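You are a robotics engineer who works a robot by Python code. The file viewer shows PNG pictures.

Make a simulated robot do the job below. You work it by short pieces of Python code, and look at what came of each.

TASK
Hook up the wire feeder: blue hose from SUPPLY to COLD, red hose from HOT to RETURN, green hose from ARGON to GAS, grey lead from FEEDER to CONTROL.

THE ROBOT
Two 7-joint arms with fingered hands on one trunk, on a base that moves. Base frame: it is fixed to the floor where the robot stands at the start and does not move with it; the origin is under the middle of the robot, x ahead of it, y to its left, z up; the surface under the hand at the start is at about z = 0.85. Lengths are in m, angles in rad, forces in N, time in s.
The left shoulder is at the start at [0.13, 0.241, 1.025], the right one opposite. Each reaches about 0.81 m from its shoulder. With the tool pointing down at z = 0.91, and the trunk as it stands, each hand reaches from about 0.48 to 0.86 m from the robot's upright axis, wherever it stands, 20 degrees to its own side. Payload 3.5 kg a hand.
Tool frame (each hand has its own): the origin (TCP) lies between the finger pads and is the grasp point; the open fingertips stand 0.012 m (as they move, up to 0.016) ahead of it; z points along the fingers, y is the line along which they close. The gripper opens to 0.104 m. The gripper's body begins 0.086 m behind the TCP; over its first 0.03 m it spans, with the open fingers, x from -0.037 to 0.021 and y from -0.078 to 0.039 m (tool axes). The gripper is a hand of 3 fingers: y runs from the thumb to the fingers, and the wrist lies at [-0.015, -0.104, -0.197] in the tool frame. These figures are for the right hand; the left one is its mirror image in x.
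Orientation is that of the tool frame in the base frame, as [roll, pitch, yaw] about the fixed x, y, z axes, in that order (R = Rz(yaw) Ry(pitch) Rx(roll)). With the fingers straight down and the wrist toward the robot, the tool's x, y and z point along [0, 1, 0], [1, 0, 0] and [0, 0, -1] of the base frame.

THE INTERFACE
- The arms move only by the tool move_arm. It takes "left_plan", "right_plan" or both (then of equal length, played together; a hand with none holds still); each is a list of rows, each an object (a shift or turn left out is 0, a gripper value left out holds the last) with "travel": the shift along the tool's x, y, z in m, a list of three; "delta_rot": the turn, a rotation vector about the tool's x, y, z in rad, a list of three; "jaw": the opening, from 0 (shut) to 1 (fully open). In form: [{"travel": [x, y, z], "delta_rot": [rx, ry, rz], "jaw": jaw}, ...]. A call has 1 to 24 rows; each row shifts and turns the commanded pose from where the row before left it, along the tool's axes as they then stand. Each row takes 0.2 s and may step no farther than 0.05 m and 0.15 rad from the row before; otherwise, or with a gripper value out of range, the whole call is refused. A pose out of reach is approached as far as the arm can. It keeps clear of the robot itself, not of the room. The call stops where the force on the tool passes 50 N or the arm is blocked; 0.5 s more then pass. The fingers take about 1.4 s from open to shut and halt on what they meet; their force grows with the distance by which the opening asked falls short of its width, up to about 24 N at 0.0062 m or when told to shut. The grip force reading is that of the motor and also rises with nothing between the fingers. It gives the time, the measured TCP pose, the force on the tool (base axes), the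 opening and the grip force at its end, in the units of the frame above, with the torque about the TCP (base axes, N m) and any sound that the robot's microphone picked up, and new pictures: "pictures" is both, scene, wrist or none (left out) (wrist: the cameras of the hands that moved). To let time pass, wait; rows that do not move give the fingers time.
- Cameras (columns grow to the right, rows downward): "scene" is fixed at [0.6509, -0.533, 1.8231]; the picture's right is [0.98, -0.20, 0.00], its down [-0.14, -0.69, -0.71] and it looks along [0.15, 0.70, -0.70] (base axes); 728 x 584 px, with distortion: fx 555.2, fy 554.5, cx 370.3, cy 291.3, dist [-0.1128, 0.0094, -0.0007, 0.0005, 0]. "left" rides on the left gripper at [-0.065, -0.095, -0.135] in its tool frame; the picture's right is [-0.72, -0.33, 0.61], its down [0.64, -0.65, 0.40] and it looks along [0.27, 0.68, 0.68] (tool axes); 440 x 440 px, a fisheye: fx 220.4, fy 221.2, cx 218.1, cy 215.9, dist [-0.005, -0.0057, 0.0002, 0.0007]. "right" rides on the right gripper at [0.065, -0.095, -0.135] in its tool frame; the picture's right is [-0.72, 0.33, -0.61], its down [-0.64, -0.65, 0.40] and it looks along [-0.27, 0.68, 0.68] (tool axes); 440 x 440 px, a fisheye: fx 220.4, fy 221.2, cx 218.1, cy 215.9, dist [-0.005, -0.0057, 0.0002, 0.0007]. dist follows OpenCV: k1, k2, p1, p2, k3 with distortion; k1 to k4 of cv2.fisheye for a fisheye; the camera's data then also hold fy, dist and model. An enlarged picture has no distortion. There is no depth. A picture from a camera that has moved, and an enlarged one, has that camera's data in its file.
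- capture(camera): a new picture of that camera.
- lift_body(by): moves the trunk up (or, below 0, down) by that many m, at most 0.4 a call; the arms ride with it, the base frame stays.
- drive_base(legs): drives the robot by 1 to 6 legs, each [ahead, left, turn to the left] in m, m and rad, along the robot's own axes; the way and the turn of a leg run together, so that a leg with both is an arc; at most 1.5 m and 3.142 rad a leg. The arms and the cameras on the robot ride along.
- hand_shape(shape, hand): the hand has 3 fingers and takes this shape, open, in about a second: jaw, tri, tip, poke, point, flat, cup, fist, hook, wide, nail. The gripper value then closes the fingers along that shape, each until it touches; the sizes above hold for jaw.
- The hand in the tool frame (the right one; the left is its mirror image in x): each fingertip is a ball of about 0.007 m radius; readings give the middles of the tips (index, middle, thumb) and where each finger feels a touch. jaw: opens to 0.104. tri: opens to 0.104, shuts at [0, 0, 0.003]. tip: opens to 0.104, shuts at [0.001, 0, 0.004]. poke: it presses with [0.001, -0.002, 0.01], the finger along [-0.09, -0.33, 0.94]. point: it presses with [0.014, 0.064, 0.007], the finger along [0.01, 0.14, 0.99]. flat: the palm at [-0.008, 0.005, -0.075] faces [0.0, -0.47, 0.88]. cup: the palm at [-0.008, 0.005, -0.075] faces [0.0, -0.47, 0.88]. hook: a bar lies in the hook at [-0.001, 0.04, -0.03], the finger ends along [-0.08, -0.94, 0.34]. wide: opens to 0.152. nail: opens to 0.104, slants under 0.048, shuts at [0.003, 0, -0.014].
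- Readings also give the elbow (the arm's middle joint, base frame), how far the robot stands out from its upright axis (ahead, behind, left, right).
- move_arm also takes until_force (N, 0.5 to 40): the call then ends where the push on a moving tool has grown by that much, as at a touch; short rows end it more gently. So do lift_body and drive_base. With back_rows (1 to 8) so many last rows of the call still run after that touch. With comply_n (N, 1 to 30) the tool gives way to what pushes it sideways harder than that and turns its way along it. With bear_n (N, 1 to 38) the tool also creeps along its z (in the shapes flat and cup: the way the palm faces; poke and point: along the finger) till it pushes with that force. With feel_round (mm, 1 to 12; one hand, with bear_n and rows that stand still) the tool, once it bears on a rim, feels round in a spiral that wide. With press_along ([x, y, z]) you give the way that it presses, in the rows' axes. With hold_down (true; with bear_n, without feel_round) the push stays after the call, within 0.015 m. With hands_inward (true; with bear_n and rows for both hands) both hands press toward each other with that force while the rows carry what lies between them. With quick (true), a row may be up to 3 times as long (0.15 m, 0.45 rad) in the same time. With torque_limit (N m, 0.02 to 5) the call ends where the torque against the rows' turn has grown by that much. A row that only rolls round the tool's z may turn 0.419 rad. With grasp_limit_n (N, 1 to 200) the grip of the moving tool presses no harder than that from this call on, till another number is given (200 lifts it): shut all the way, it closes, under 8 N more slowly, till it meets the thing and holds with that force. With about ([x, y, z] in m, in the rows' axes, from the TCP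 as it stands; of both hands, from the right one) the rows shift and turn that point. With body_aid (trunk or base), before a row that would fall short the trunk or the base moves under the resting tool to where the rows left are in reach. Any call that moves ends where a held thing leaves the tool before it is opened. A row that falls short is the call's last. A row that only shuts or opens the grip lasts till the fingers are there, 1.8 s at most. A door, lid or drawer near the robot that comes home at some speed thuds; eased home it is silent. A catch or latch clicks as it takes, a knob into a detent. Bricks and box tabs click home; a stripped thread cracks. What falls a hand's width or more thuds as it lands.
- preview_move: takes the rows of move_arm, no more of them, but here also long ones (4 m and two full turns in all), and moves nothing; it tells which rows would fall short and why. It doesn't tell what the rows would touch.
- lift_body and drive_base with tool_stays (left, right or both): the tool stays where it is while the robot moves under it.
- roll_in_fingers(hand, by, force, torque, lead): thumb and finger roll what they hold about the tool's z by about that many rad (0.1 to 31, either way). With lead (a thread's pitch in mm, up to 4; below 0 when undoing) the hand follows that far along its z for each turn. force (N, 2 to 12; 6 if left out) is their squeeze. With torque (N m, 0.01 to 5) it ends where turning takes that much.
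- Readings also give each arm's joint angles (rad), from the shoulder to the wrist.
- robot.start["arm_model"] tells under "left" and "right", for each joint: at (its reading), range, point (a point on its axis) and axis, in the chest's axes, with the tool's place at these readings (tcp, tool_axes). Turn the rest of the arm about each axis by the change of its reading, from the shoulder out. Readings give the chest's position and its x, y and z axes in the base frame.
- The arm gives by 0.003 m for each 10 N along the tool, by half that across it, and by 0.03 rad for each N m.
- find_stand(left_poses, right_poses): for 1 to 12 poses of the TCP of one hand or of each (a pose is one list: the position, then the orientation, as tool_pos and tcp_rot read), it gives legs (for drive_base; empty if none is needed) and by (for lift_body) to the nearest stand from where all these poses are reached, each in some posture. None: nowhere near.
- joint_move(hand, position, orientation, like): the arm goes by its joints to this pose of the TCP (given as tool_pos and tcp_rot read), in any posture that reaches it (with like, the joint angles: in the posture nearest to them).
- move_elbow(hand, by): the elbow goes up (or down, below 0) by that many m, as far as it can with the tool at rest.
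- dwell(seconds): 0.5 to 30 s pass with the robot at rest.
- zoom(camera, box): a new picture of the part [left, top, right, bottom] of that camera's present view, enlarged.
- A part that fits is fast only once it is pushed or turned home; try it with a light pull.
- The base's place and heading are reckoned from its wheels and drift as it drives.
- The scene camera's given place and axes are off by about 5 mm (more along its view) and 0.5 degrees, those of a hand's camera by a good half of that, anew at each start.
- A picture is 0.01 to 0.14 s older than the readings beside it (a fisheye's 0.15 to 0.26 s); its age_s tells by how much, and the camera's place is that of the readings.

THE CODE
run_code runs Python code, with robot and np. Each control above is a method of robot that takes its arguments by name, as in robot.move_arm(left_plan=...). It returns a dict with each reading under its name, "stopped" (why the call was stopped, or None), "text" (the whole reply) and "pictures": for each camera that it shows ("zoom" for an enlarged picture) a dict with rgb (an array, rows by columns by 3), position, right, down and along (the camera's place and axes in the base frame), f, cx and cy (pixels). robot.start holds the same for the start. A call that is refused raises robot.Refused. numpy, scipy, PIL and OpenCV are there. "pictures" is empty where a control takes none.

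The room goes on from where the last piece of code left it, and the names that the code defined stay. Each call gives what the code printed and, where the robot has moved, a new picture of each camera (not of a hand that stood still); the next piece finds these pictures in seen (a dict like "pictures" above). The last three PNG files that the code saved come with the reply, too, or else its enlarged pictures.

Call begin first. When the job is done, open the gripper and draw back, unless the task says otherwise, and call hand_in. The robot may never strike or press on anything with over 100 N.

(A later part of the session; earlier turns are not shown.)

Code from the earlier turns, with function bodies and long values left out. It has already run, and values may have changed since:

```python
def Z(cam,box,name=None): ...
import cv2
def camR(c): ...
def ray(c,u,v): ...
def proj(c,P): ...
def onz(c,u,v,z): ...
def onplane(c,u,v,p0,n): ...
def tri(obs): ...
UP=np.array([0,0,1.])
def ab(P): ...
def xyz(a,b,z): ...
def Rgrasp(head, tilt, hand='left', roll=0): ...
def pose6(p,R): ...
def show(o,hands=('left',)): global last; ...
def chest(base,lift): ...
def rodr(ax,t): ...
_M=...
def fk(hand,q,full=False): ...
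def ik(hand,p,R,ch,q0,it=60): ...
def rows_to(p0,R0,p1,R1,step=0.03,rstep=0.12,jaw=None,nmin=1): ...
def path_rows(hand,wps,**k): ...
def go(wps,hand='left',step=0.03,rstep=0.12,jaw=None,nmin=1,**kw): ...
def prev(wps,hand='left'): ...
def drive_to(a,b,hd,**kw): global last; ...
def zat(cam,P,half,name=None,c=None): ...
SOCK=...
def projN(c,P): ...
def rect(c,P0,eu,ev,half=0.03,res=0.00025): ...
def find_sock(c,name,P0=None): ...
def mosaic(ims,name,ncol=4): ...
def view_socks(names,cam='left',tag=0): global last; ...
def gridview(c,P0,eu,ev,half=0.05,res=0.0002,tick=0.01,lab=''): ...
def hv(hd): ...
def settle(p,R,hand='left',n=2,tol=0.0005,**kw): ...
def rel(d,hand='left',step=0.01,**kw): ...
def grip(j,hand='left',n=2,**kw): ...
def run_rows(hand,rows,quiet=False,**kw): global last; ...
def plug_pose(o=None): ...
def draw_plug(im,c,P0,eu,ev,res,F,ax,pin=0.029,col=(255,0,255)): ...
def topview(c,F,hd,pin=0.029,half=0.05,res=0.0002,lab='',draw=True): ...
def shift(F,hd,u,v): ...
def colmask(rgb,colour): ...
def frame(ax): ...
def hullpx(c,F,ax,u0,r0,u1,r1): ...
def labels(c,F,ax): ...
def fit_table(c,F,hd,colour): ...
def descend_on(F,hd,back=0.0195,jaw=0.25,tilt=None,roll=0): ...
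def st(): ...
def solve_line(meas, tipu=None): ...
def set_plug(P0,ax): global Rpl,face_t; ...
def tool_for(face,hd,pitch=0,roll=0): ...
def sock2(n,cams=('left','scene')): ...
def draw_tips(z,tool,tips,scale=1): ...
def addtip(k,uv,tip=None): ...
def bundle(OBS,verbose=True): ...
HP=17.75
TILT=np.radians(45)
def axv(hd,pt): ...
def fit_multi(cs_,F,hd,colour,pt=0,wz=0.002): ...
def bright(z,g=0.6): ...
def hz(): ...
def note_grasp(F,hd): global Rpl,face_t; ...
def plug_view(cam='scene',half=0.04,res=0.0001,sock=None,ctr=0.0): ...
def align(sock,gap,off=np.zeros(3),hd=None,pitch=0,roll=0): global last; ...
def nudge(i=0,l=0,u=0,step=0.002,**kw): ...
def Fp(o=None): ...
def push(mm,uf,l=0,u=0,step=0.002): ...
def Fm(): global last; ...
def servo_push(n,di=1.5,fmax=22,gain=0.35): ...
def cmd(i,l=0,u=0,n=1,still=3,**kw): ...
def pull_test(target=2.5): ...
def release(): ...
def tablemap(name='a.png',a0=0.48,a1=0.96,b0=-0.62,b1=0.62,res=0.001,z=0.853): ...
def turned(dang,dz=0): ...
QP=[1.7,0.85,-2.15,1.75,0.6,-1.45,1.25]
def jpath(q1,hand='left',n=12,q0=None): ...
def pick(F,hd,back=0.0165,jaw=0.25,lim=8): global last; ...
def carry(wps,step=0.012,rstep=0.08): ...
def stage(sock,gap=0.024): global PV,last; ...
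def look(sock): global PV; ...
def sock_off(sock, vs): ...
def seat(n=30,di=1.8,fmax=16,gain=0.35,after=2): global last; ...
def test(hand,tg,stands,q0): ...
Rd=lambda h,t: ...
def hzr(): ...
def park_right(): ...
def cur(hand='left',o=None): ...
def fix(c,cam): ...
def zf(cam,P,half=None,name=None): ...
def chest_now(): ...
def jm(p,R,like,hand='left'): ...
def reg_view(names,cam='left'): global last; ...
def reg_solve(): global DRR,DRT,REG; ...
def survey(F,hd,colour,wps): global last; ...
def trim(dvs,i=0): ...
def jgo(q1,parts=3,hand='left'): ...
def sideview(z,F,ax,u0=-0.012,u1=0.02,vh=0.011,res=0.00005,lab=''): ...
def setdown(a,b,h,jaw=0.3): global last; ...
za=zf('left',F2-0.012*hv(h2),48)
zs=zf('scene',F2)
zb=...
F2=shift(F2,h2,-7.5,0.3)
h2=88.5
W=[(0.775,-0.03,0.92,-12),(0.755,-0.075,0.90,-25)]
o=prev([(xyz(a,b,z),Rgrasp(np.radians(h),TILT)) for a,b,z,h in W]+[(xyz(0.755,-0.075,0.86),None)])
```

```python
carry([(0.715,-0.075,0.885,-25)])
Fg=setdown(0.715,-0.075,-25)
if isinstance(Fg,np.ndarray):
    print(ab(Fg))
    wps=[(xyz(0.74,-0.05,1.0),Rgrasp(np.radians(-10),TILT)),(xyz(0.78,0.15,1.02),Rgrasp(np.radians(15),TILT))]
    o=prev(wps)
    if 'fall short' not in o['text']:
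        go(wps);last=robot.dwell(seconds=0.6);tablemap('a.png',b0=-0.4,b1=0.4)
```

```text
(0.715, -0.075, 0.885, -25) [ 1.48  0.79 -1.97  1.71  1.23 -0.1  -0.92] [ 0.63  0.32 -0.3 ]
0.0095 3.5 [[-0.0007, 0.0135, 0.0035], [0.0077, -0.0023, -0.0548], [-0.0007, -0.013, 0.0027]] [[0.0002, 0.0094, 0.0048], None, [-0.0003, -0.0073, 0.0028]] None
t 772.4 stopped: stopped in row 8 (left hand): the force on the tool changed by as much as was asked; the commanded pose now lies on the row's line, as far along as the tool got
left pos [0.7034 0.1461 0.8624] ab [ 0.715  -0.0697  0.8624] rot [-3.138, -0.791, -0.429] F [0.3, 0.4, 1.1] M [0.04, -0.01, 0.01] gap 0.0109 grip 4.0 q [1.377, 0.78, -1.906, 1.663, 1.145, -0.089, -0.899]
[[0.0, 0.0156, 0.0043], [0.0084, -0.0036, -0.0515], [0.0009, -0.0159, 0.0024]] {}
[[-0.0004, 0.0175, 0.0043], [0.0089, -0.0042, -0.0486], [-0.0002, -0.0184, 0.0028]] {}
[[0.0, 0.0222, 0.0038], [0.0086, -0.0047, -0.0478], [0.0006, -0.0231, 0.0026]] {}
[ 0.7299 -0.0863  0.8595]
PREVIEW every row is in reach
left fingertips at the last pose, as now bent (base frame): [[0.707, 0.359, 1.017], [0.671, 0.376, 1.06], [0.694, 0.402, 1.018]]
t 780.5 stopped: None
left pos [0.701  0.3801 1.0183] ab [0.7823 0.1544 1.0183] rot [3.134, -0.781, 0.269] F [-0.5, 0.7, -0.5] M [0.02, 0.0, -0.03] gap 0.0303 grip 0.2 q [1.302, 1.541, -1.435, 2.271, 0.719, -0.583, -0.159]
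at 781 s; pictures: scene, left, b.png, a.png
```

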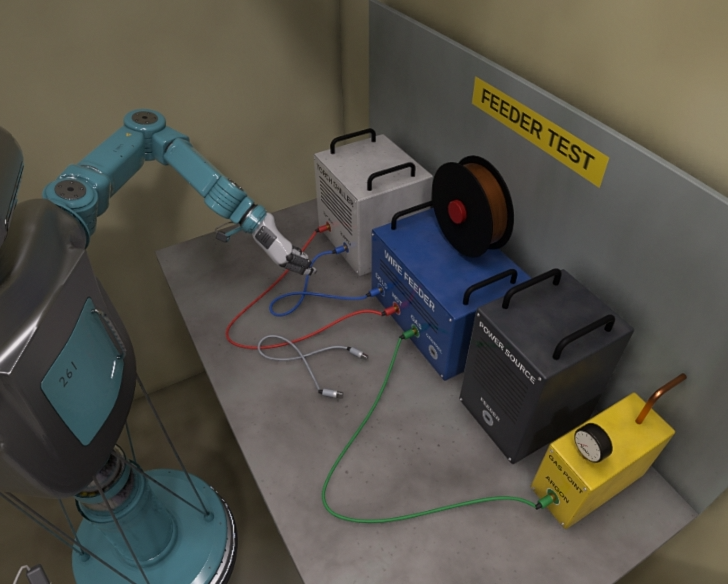

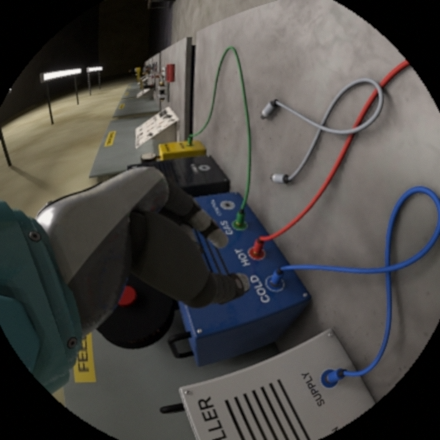

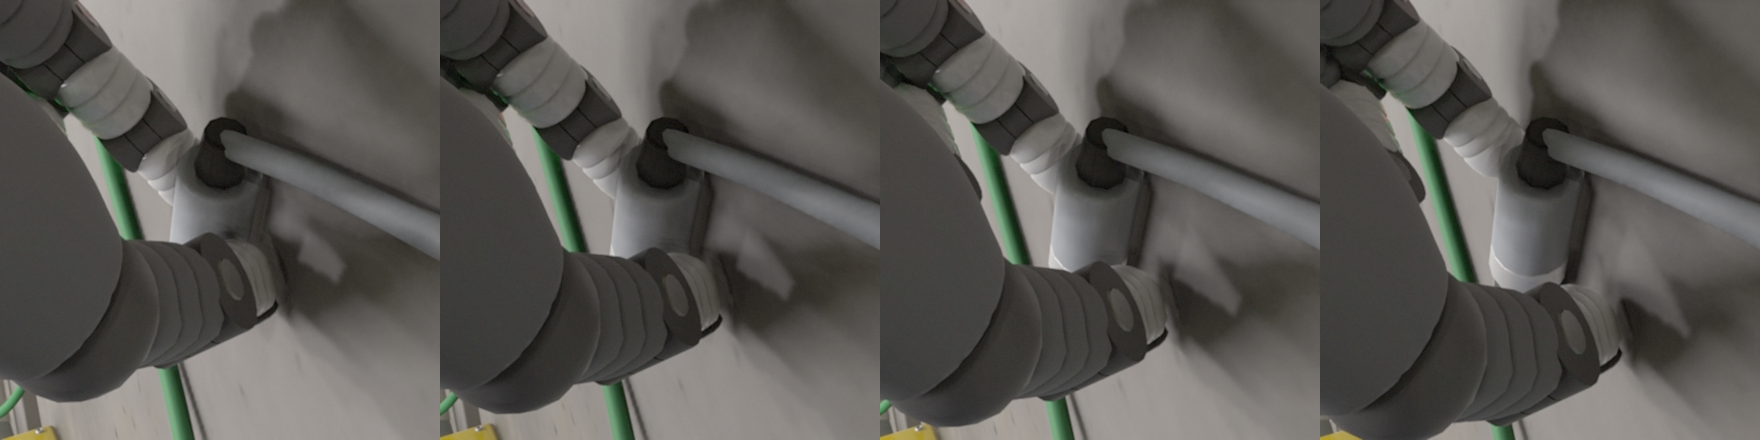

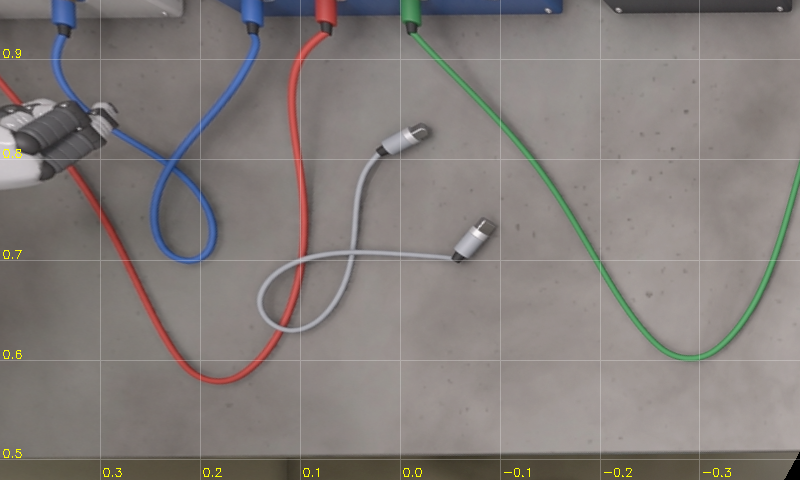

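```python
F2=xyz(0.731,-0.082,0.858);h2=-22;F1=xyz(0.826,-0.016,0.858);h1=-45
z1=zf('scene',F1);z2=zf('scene',F2)
ims=[topview(z1,F1,h1,0.013),topview(z2,F2,h2,0.013)]
for n in ('CTRL','FEED'):
    z=zf('scene',SOCK[n]);ims.append(gridview(z,SOCK[n],-hv(HP+90),-UP,0.025,0.0001,0.005,n))
mosaic(ims,'a.png',4)
tg=[(F2,Rgrasp(np.radians(h2),TILT)),(F1,Rgrasp(np.radians(h1),TILT))]
for n in ('FEED','CTRL'):
    for r in (-30,0,45): tg.append((SOCK[n]-0.017*hv(HP),Rgrasp(np.radians(HP),TILT,roll=np.radians(r))))
test('left',tg,[(0.2,-0.1,-15,0.2),(0.2,-0.2,-15,0.2),(0.21,-0.28,-15,0.2),(0.2,-0.35,-15,0.2)],QP)
```

```text
left (0.2, -0.1, -15, 0.2) ['0.000/0.63/el1.89', '0.000/0.79/el1.03', '0.000/0.96/el1.03', '0.000/0.89/el1.03', '0.030/0.00/el0.03', '0.000/0.42/el1.35', '0.000/0.76/el1.50', '0.000/0.87/el1.29']
left (0.2, -0.2, -15, 0.2) ['0.000/0.69/el1.82', '0.000/0.57/el0.80', '0.000/0.71/el1.26', '0.000/0.88/el1.35', '0.000/0.78/el0.92', '0.000/0.14/el1.31', '0.000/0.43/el1.54', '0.000/0.94/el1.50']
left (0.21, -0.28, -15, 0.2) ['0.000/0.80/el1.72', '0.000/0.30/el0.45', '0.000/0.52/el1.39', '0.000/0.83/el1.53', '0.000/0.84/el1.31', '0.005/0.00/el1.24', '0.000/0.89/el1.53', '0.000/0.88/el1.63']
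left (0.2, -0.35, -15, 0.2) ['0.000/0.74/el1.49', '0.055/0.04/el0.43', '0.000/0.24/el1.34', '0.000/0.55/el1.53', '0.000/0.90/el1.43', '0.049/0.00/el0.98', '0.000/1.03/el1.36', '0.000/0.93/el1.58']
at 781 s; pictures: a.png
```

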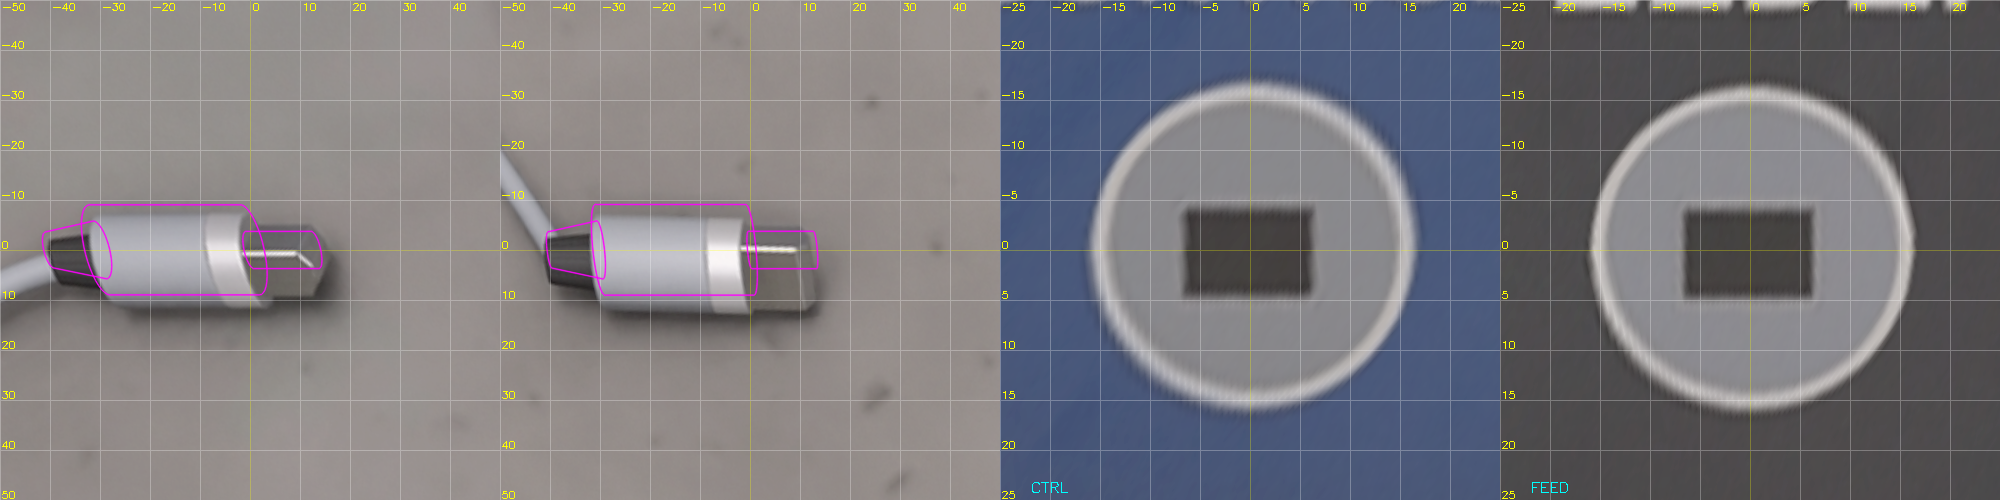

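```python
last=drive_to(0.2,-0.19,-15)
REG=[]
reg_view(['CTRL','FEED'])
for (a,b,z,h,t) in [(0.80,-0.25,1.0,10,45),(0.82,-0.10,0.98,25,45),(0.82,-0.33,0.98,25,45)]:
    w=[(xyz(a,b,z),Rgrasp(np.radians(h),np.radians(t)))]
    if 'fall short' in prev(w)['text']: continue
    go(w,quiet=True);reg_view(['CTRL','FEED'])
reg_solve();print(last['left_joint angles'])
```

```text
t 783.6 stopped: None
left pos [0.802  0.0929 1.0183] ab [ 0.7933 -0.1498  1.0183] rot [3.14, -0.78, 0.258] F [0.2, -0.3, -0.4] M [-0.01, 0.01, 0.01] gap 0.0303 grip 0.1 q [1.302, 1.539, -1.433, 2.271, 0.723, -0.59, -0.162]
[0.2524, -0.1207, -0.263] [ 0.2051 -0.1903 -0.263 ] [0.503, 0.24, 0.606, 0.59]
  CTRL [-0.  -2.1  0.4] 31.9 32.2
  FEED [ 0.  -1.2 -0.4] 31.9 32.0
PREVIEW every row is in reach
left fingertips at the last pose, as now bent (base frame): [[0.845, -0.017, 0.998], [0.811, 0.003, 1.04], [0.836, 0.027, 0.998]]
  FEED [-0.   0.5  1. ] 31.8 31.9
PREVIEW every row is in reach
left fingertips at the last pose, as now bent (base frame): [[0.821, 0.135, 0.978], [0.783, 0.145, 1.021], [0.801, 0.175, 0.979]]
  CTRL [-0.  -1.5  0.7] 31.9 32.2
  FEED [-0.  -1.  -0.4] 31.9 32.1
PREVIEW every row is in reach
left fingertips at the last pose, as now bent (base frame): [[0.892, -0.085, 0.978], [0.854, -0.074, 1.02], [0.872, -0.044, 0.979]]
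  FEED [-0.  -1.7 -0.4] 31.9 32.0
reg shift ab mm [-1.3206  1.8304  0.4639] deg 0.0695217526124756 sd [1.4306 0.4672 0.676  7.5092] res [0.6 0.6 1.4 0.4 0.5 0.5]
[1.281, 0.826, -1.407, 1.901, 0.396, -1.038, 0.188]
at 791 s; pictures: scene, right, left, 1350_zoom.png, 1351_zoom.png, 1356_zoom.png
```

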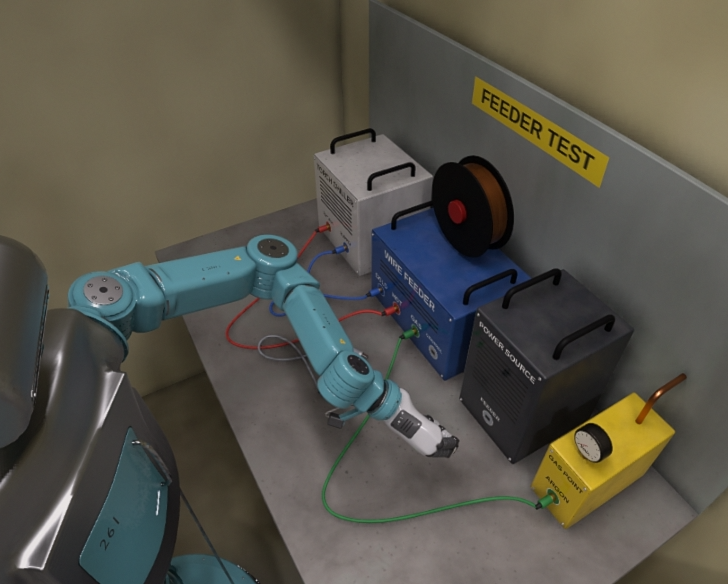

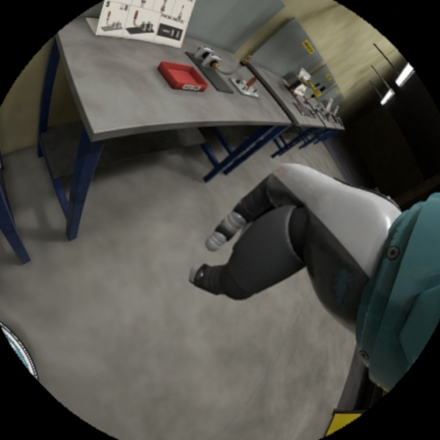

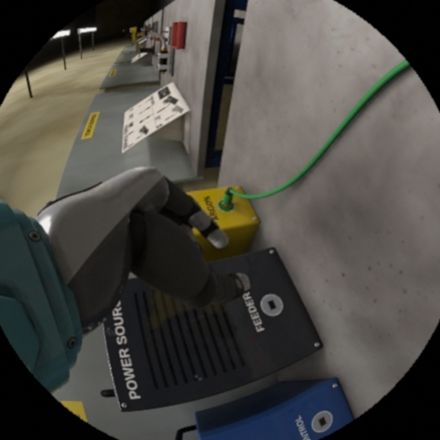

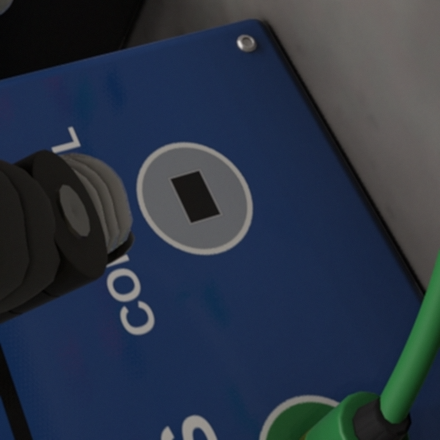

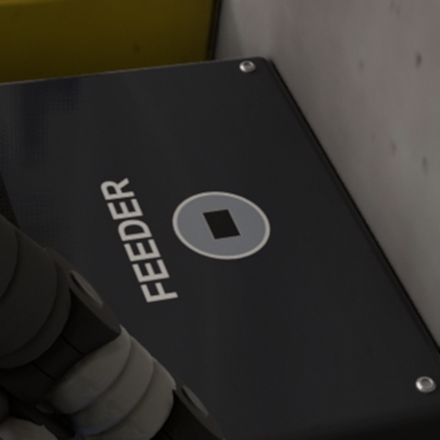

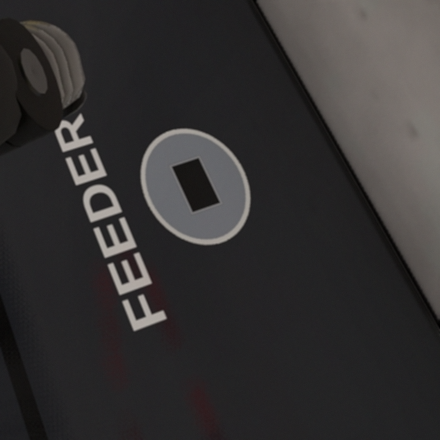

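```python
BW,BN,BL0,BL1,BNT,BWT=12.0,8.0,10.3,13.3,3.0,12.0
def blade_edges(F,ax,psi):
    e1,e2=frame(ax);s_,c_=np.sin(np.radians(psi)),np.cos(np.radians(psi))
    n=c_*e2-s_*e1;w=c_*e1+s_*e2
    P=lambda u,a,b:F+1e-3*(u*ax+a*w+b*n)
    E=[];cs=[(1,1),(1,-1),(-1,-1),(-1,1)]
    for k,(a,b) in enumerate(cs):
        a2,b2=cs[(k+1)%4]
        E+=[(P(0,a*BW/2,b*BN/2),P(BL0,a*BW/2,b*BN/2),a*w,b*n),(P(BL0,a*BW/2,b*BN/2),P(BL1,a*BWT/2,b*BNT/2),a*w,b*n)]
        E+=[(P(BL1,a*BWT/2,b*BNT/2),P(BL1,a2*BWT/2,b2*BNT/2),ax,(a+a2)/2*w+(b+b2)/2*n)]
    return E
def bview(z,F,ax,psi=None,lab='',u0=-0.034,u1=0.018,vh=0.012,res=0.00007):
    d=F-z['position'];d/=np.linalg.norm(d);ev=np.cross(d,ax);ev/=np.linalg.norm(ev)
    im,f=rect(z,F,ax,ev,0.04,res);c0=(im.shape[0]-1)/2
    I=im[int(c0-vh/res):int(c0+vh/res),int(c0+u0/res):int(c0+u1/res)].astype(float)
    lo,hi=np.percentile(I,[1,99]);I=np.ascontiguousarray((255*np.clip((I-lo)/(hi-lo),0,1)**0.7).astype(np.uint8))
    nrm=np.cross(ax,ev);C=z['position']
    def px(P):
        P=np.atleast_2d(P);dd=P-C;Q=C+dd*(((F-C)@nrm)/(dd@nrm))[:,None]-F
        return np.stack([(Q@ax-u0)/res,(Q@ev+vh)/res],1)
    for k in range(-10,11,2):
        y=int((k*1e-3+vh)/res);cv2.line(I,(I.shape[1]-8,y),(I.shape[1],y),(255,255,0));cv2.putText(I,str(k),(I.shape[1]-32,y+4),0,0.35,(255,255,0))
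    for k in range(-30,16,5):
        x=int((k*1e-3-u0)/res);cv2.line(I,(x,0),(x,8),(255,255,0));cv2.putText(I,str(k),(x+2,16),0,0.35,(255,255,0))
    e1,e2=frame(ax);th=np.linspace(0,2*np.pi,60)
    def dots(Q,col):
        for q in Q: cv2.circle(I,(int(round(q[0]*16)),int(round(q[1]*16))),18,col,-1,cv2.LINE_AA,4)
    for u in (0,-0.030):
        nn=np.cos(th)[:,None]*e1+np.sin(th)[:,None]*e2;m=(nn@d<0.05)
        dots(px(F+u*ax+0.0078*nn[m]),(255,0,255))
    if psi is not None:
        for a_,b_,n1,n2 in blade_edges(F,ax,psi):
            if min(n1@d,n2@d)<0: dots(px(a_+np.linspace(0,1,max(3,int(np.linalg.norm(b_-a_)*900)))[:,None]*(b_-a_)),(0,255,0))
    cv2.putText(I,'%s view %.0f right of top, %.0f from axis'%(lab,-np.degrees(np.arctan2(-d@e1,-d@e2)),np.degrees(np.arccos(d@ax))),(10,I.shape[0]-6),0,0.45,(0,255,255));return I
def viewplug(F,hd,fw=0.075,z=0.94,lat=0.0,tilt=45,jaw=0.3):
    global last
    w=[(np.r_[(F+fw*hv(hd)+lat*hv(hd+90))[:2],z],Rgrasp(np.radians(hd),np.radians(tilt)))]
    if 'fall short' in prev(w)['text']: return None
    go(w,jaw=jaw,quiet=True);last=robot.dwell(seconds=0.6);print(last['left_joint angles'])
    return zf('left',F-0.008*hv(hd),37)
F2=shift(F2,h2,-1.0,2.7);h2=-22.7
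go([(xyz(0.76,-0.2,0.98),Rgrasp(np.radians(-5),TILT))],quiet=True)
za=viewplug(F2,h2,0.07,0.93)
mosaic([bview(za,F2,hv(h2),60),bview(z2,F2,hv(h2),60),bview(za,F2,hv(h2)),bview(z2,F2,hv(h2))],'a.png',2)
```

```text
PREVIEW every row is in reach
left fingertips at the last pose, as now bent (base frame): [[0.78, 0.093, 0.927], [0.763, 0.129, 0.969], [0.796, 0.135, 0.927]]
[1.206, 1.508, -1.59, 1.798, 2.594, -0.553, -2.524]
at 794 s; pictures: scene, left, a.png
```

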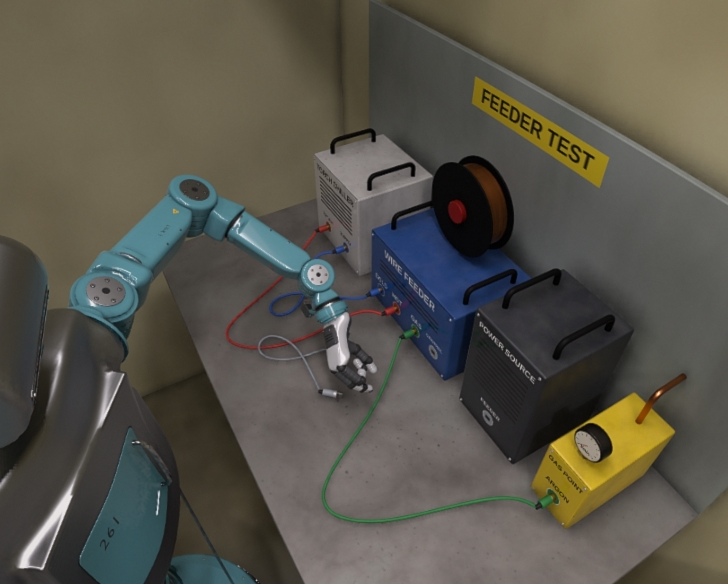

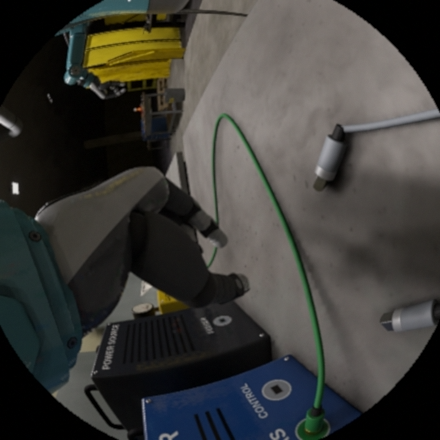

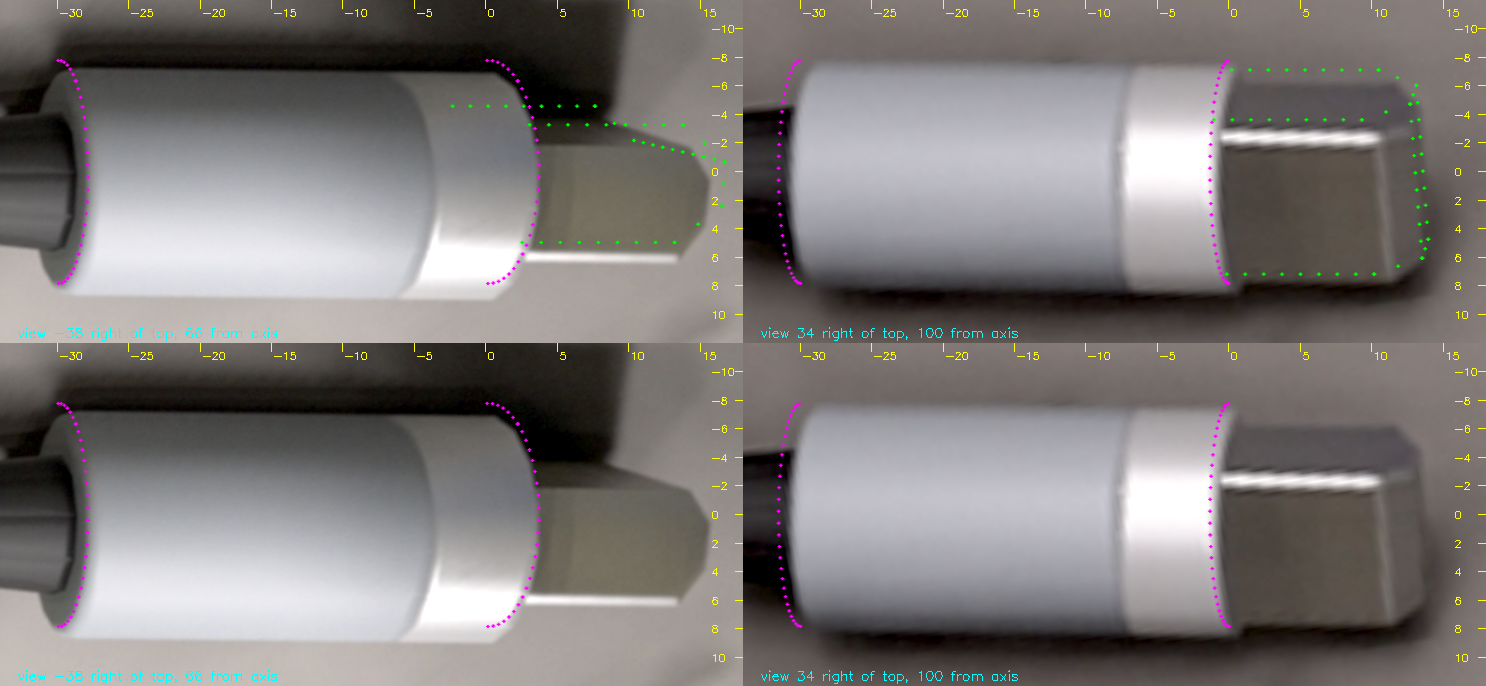

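```python
F2=shift(F2,h2,0,0.9);h2=-23.2
def thumb_on(F,hd,lat,back=0.015):
    global last
    Rg=Rgrasp(np.radians(hd),TILT);tt=np.array(last['left_fingertips'][2])
    p=F-back*hv(hd)+lat*hv(hd+90)-Rg@tt
    w=[(np.r_[p[:2],0.91],Rg),(np.r_[p[:2],0.886],Rg)]
    if 'fall short' in prev(w+[(np.r_[p[:2],0.87]+0.02*hv(hd+90),Rg)])['text']: return None
    go(w,step=0.015,quiet=True);settle(w[1][0],Rg,n=2)
    o=go([(np.r_[p[:2],0.870],None)],step=0.002,until_force=1.5,quiet=True)
    last=robot.dwell(seconds=0.5);st()
    pc,Rc=cur();tp=pc+Rc@np.array(last['left_fingertips'][2]);print('thumb rel',(tp-F)@hv(hd)*1e3,(tp-F)@hv(hd+90)*1e3,tp[2])
    return o
o=thumb_on(F2,h2,-0.005)
z=zf('scene',F2)
mosaic([bright(Z('left',[170,200,310,340])),topview(z,F2,h2,0.013)],'a.png',2)
```

```text
PREVIEW every row is in reach
left fingertips at the last pose, as now bent (base frame): [[0.696, 0.118, 0.865], [0.678, 0.153, 0.908], [0.713, 0.159, 0.866]]
settled err mm [ 0.1944  0.6517 -1.0014] rot deg [-0.0421  0.1678 -0.3683] [1.278, 1.648, -1.934, 2.011, 2.871, -0.393, -2.972]
t 799.9 stopped: stopped in row 7 (left hand): the force on the tool changed by as much as was asked; the commanded pose now lies on the row's line, as far along as the tool got
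left pos [0.6929 0.1205 0.8763] ab [ 0.6974 -0.091   0.8763] rot [-3.141, -0.783, -0.408] F [-0.6, 0.1, 0.9] M [0.04, 0.0, 0.02] gap 0.0307 grip 0.1 q [1.59, 1.639, -2.26, 1.988, 2.868, -0.393, -2.991]
0.0313 0.0 [[0.0, 0.0222, 0.0038], [0.0086, -0.0047, -0.0478], [-0.0005, -0.0235, 0.0031]] [None, None, [-0.0032, -0.0263, 0.0122]] [-0.14, -0.23, 0.88]
thumb rel -15.725503308467836 -4.766255641354872 0.874247313055294
at 800 s; pictures: scene, left, a.png
```

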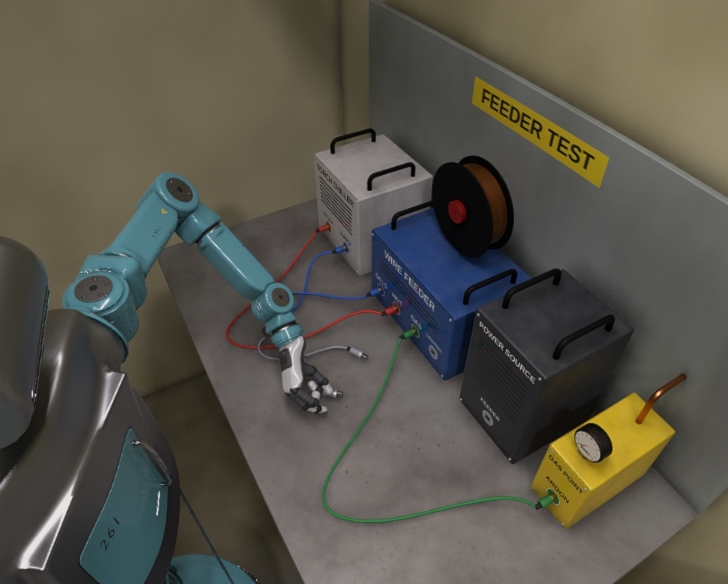

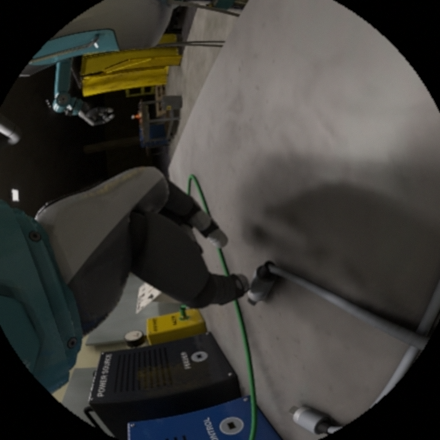

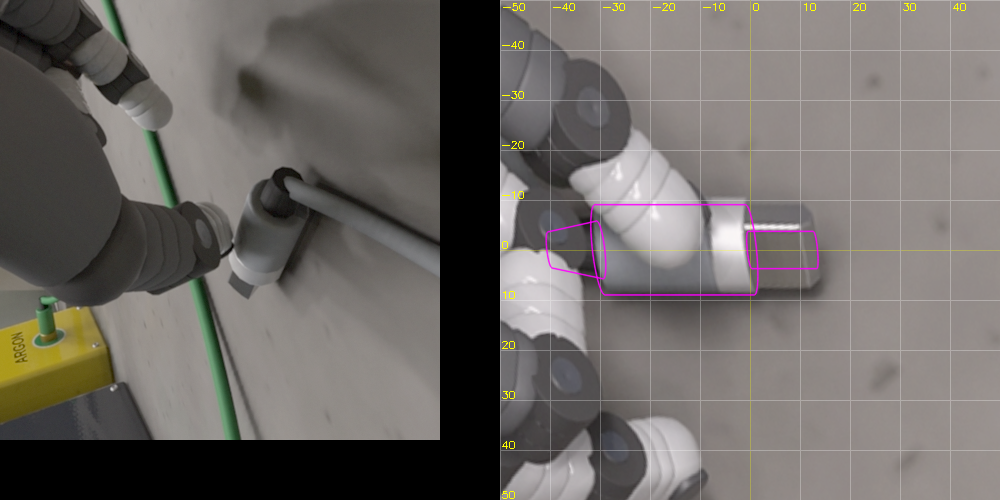

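```python
print(_M['left']['rg'])
def rawrel(d,n=2,still=2):
    p,R=cur();return run_rows('left',[{'travel':list(R.T@np.array(d)/n)}]*n+[{}]*still,quiet=True)
def rollsteps(F,hd,dl,n,psi0,dz=-0.0005):
    ims=[];p0=cur()[0]
    rawrel([0,0,dz],n=1)
    for k in range(n):
        rawrel(dl*hv(hd+90),n=3,still=3);st()
        s_=(cur()[0]-p0)@hv(hd+90);Fk=F+0.5*s_*hv(hd+90);print('moved',s_*1e3,'z',cur()[0][2])
        ims.append(bview(zf('scene',Fk),Fk,hv(hd),None,'%.1f'%(s_*1e3),u0=-0.015))
    mosaic(ims,'a.png',4);return Fk
Fk=rollsteps(F2,h2,0.0045,4,60)
```

```text
[[-1.1519  2.9671]
 [-0.4014  2.5656]
 [-2.5656  2.5656]
 [ 0.0349  2.5133]
 [-2.8623  2.8623]
 [-2.0071  2.0071]
 [-3.002   3.002 ]]
0.0315 0.1 [[0.0, 0.0222, 0.0038], [0.0086, -0.0047, -0.0478], [-0.0004, -0.0245, 0.0033]] [None, None, [-0.0019, -0.0283, 0.0116]] [-0.32, 0.29, 4.17]
moved 4.1204317554334695 z 0.8763985551656713
0.0315 0.0 [[0.0, 0.0222, 0.0038], [0.0086, -0.0047, -0.0478], [-0.0004, -0.0245, 0.0033]] [None, None, [-0.0042, -0.0268, 0.0115]] [-0.23, 0.74, 4.3]
moved 8.935546602426461 z 0.8775985551656713
0.0318 0.1 [[0.0, 0.0222, 0.0038], [0.0086, -0.0047, -0.0478], [-0.0015, -0.0228, 0.0029]] [None, None, [-0.0057, -0.0223, 0.0081]] [0.02, 0.37, 1.96]
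moved 13.351355236056376 z 0.8745985551656713
0.0314 0.2 [[0.0, 0.0222, 0.0038], [0.0086, -0.0047, -0.0478], [-0.0002, -0.0244, 0.0031]] None [-0.17, -0.12, 0.1]
moved 18.135369319232936 z 0.8749985551656714
at 807 s; pictures: scene, left, a.png
```

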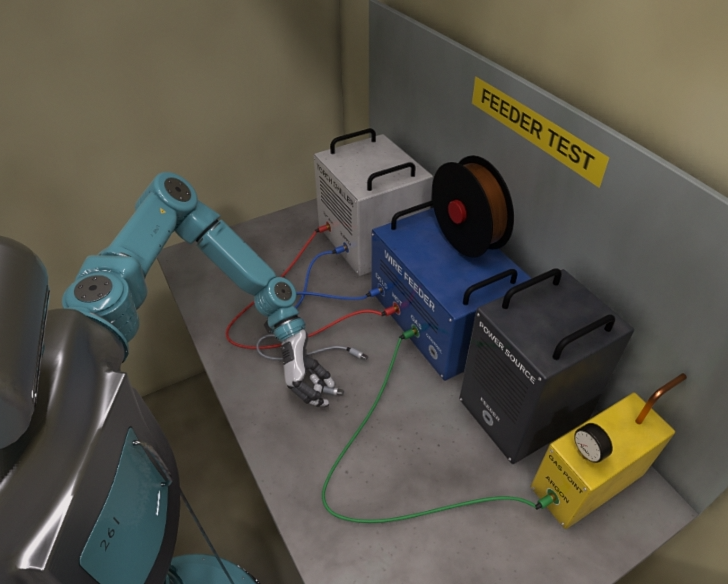

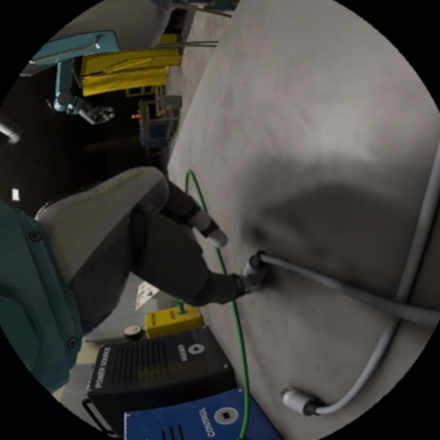

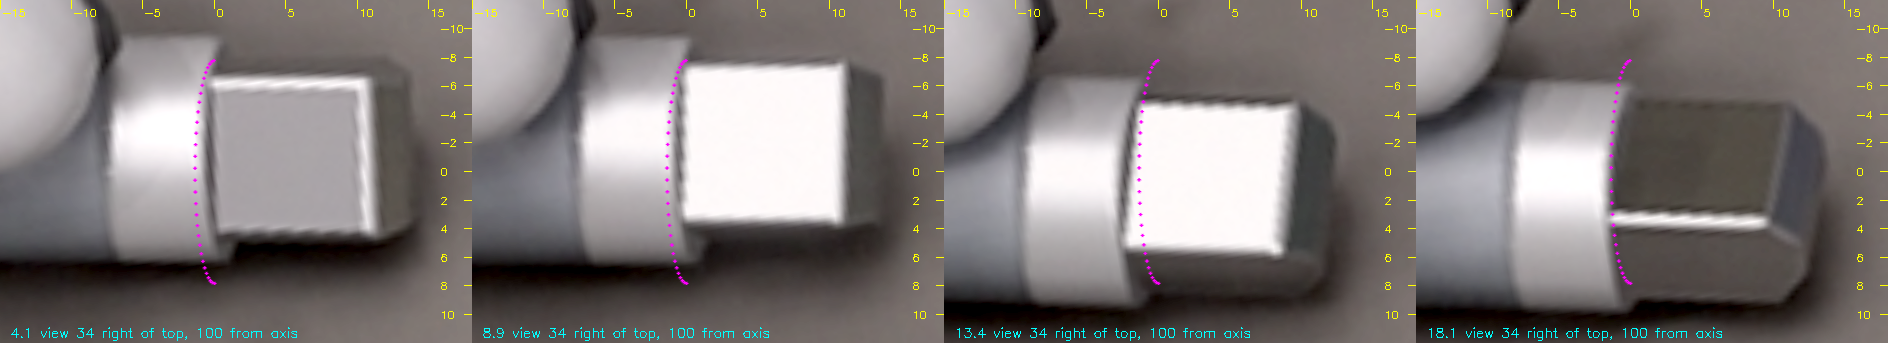

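```python
rel([0,0,0.03],quiet=True)
F2=shift(Fk,h2,-0.3,2.2);h2=-25
za=viewplug(F2,h2,0.07,0.93);zs=zf('scene',F2)
mosaic([bview(za,F2,hv(h2),-12),bview(zs,F2,hv(h2),-12),bview(za,F2,hv(h2)),bview(zs,F2,hv(h2))],'a.png',2)
```

```text
PREVIEW every row is in reach
left fingertips at the last pose, as now bent (base frame): [[0.78, 0.095, 0.928], [0.763, 0.131, 0.97], [0.798, 0.137, 0.929]]
[1.604, 1.497, -2.009, 1.778, 2.676, -0.579, -2.616]
at 810 s; pictures: scene, left, a.png
```

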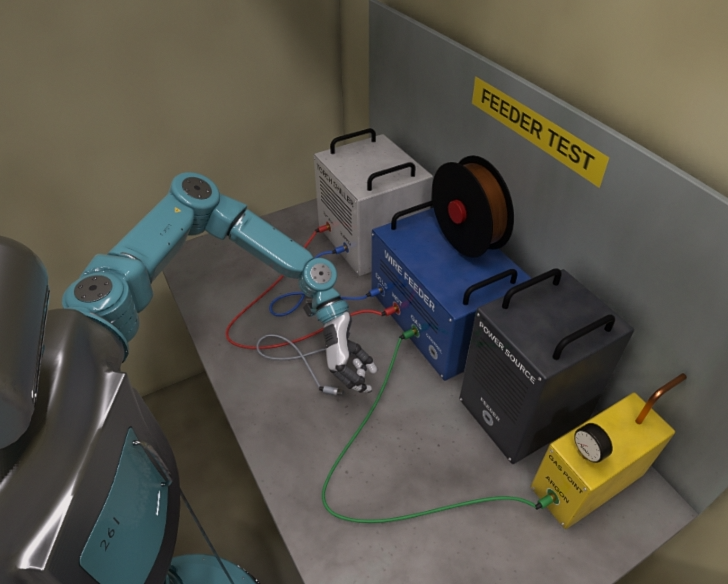

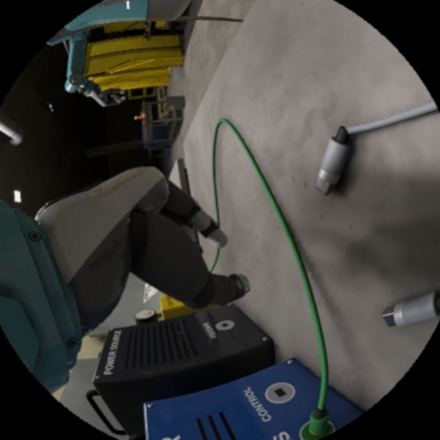

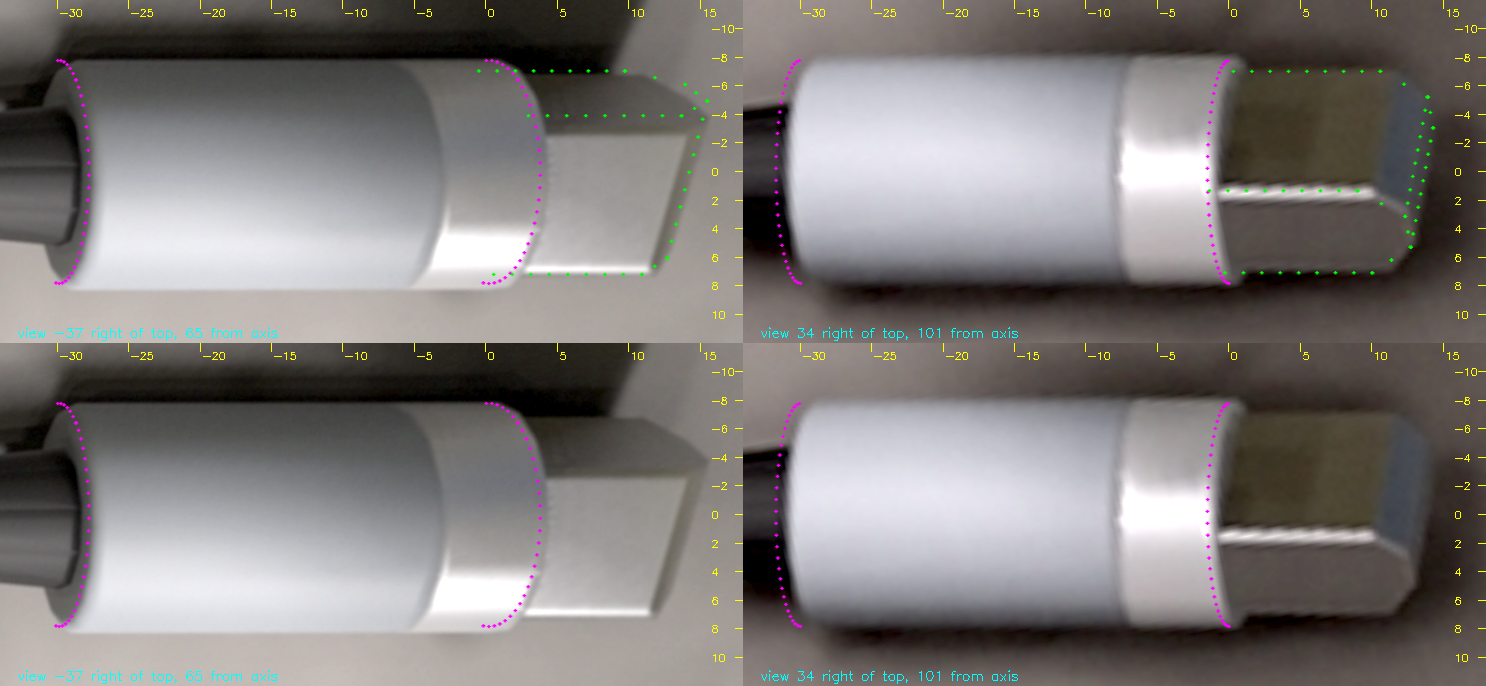

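```python
F2=shift(F2,h2,0.3,0.1)
Rg=Rgrasp(np.radians(h2),TILT);G=F2-0.0175*hv(h2)
o=prev([(np.r_[G[:2],0.92],Rg),(np.r_[G[:2],0.86],Rg)])
if 'fall short' not in o['text']:
    o=pick(F2,h2,back=0.017,jaw=0.25)
    Fp_,Rp_=plug_pose();zs=zf('scene',Fp_)
    mosaic([bview(zs,Fp_,Rp_[:,0],-10),bview(zs,Fp_,Rp_[:,0])],'a.png',2)
```

```text
PREVIEW every row is in reach
left fingertips at the last pose, as now bent (base frame): [[0.701, 0.133, 0.857], [0.685, 0.169, 0.9], [0.72, 0.175, 0.858]]
settled err mm [ 0.5141 -0.9239  1.4986] rot deg [-0.1949 -0.0734 -0.328 ] [1.545, 1.662, -2.161, 1.873, 2.841, -0.564, -2.972]
>> ['left hand out of reach, approached as far as the arm can: row 8 (row 8: joint 3, 5, 7 at its end (1 is at the shoulder); short by 0.005 m and 0.017 rad)']
t 814.6 stopped: None
left pos [0.7069 0.151  0.868 ] ab [ 0.7198 -0.066   0.868 ] rot [-3.138, -0.777, -0.439] F [-0.4, 0.0, 0.1] M [0.01, 0.0, -0.01] gap 0.0247 grip 0.0 q [1.885, 1.635, -2.536, 1.841, 2.861, -0.543, -3.012]
off mm 0.10263370333607373 1.8496223380926495
touched too high 0.8682985551656713
at 815 s; pictures: scene, left, b.png, a.png
```

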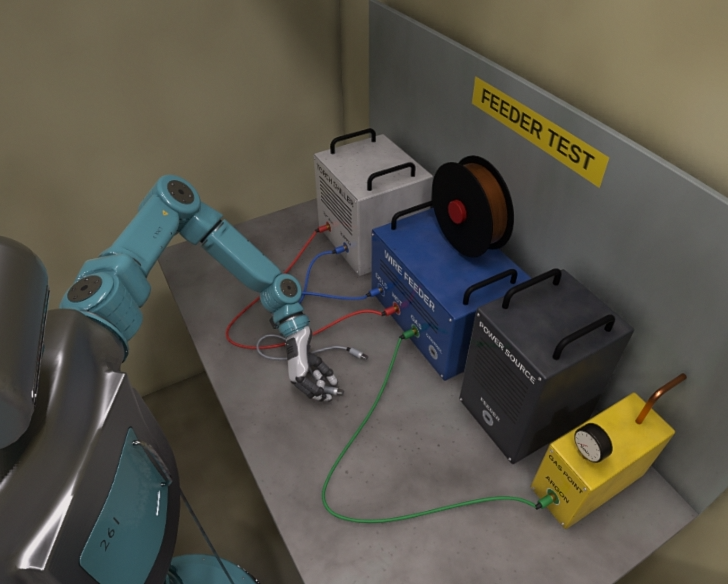

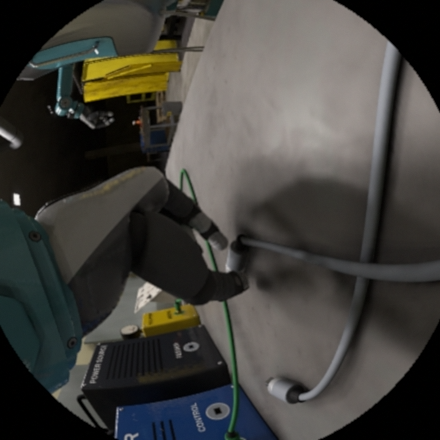

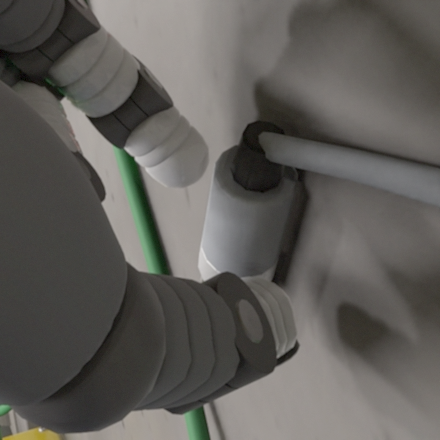

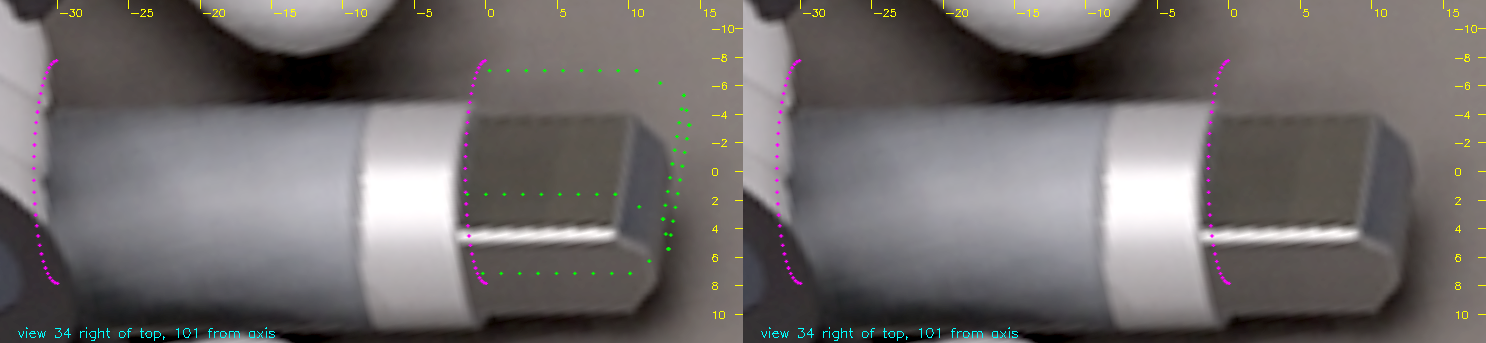

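```python
rel([0,0,0.06],quiet=True);print(last['left_joint angles'],ab(cur()[0]))
def manifold(p,R,q0,ch,n=14,ds=0.2):
    for sg in (1,-1):
        q=ik('left',p,R,ch,q0,it=10)[0];nv=None
        for k in range(n):
            T,RT,pts,axs=fk('left',q,True);J=np.r_[np.cross(axs,T-pts).T,0.3*axs.T];v=np.linalg.svd(J)[2][-1]
            v*=np.sign(v@nv) if nv is not None else sg*np.sign(v[0]);nv=v
            q,e,m,W=ik('left',p,R,ch,q+ds*v,it=8)
            if e>0.002: break
            if k%2: print(sg,np.round(q,2),'m%.2f'%m,'elbow',ab(W[3]))
manifold(np.r_[G[:2],0.86],Rg,last['left_joint angles'],chest_now(),n=24)
```

```text
[1.806, 1.785, -2.22, 1.962, 2.494, -0.653, -2.594] [ 0.7209 -0.0676  0.9267]
at 816 s; pictures: scene, left
```

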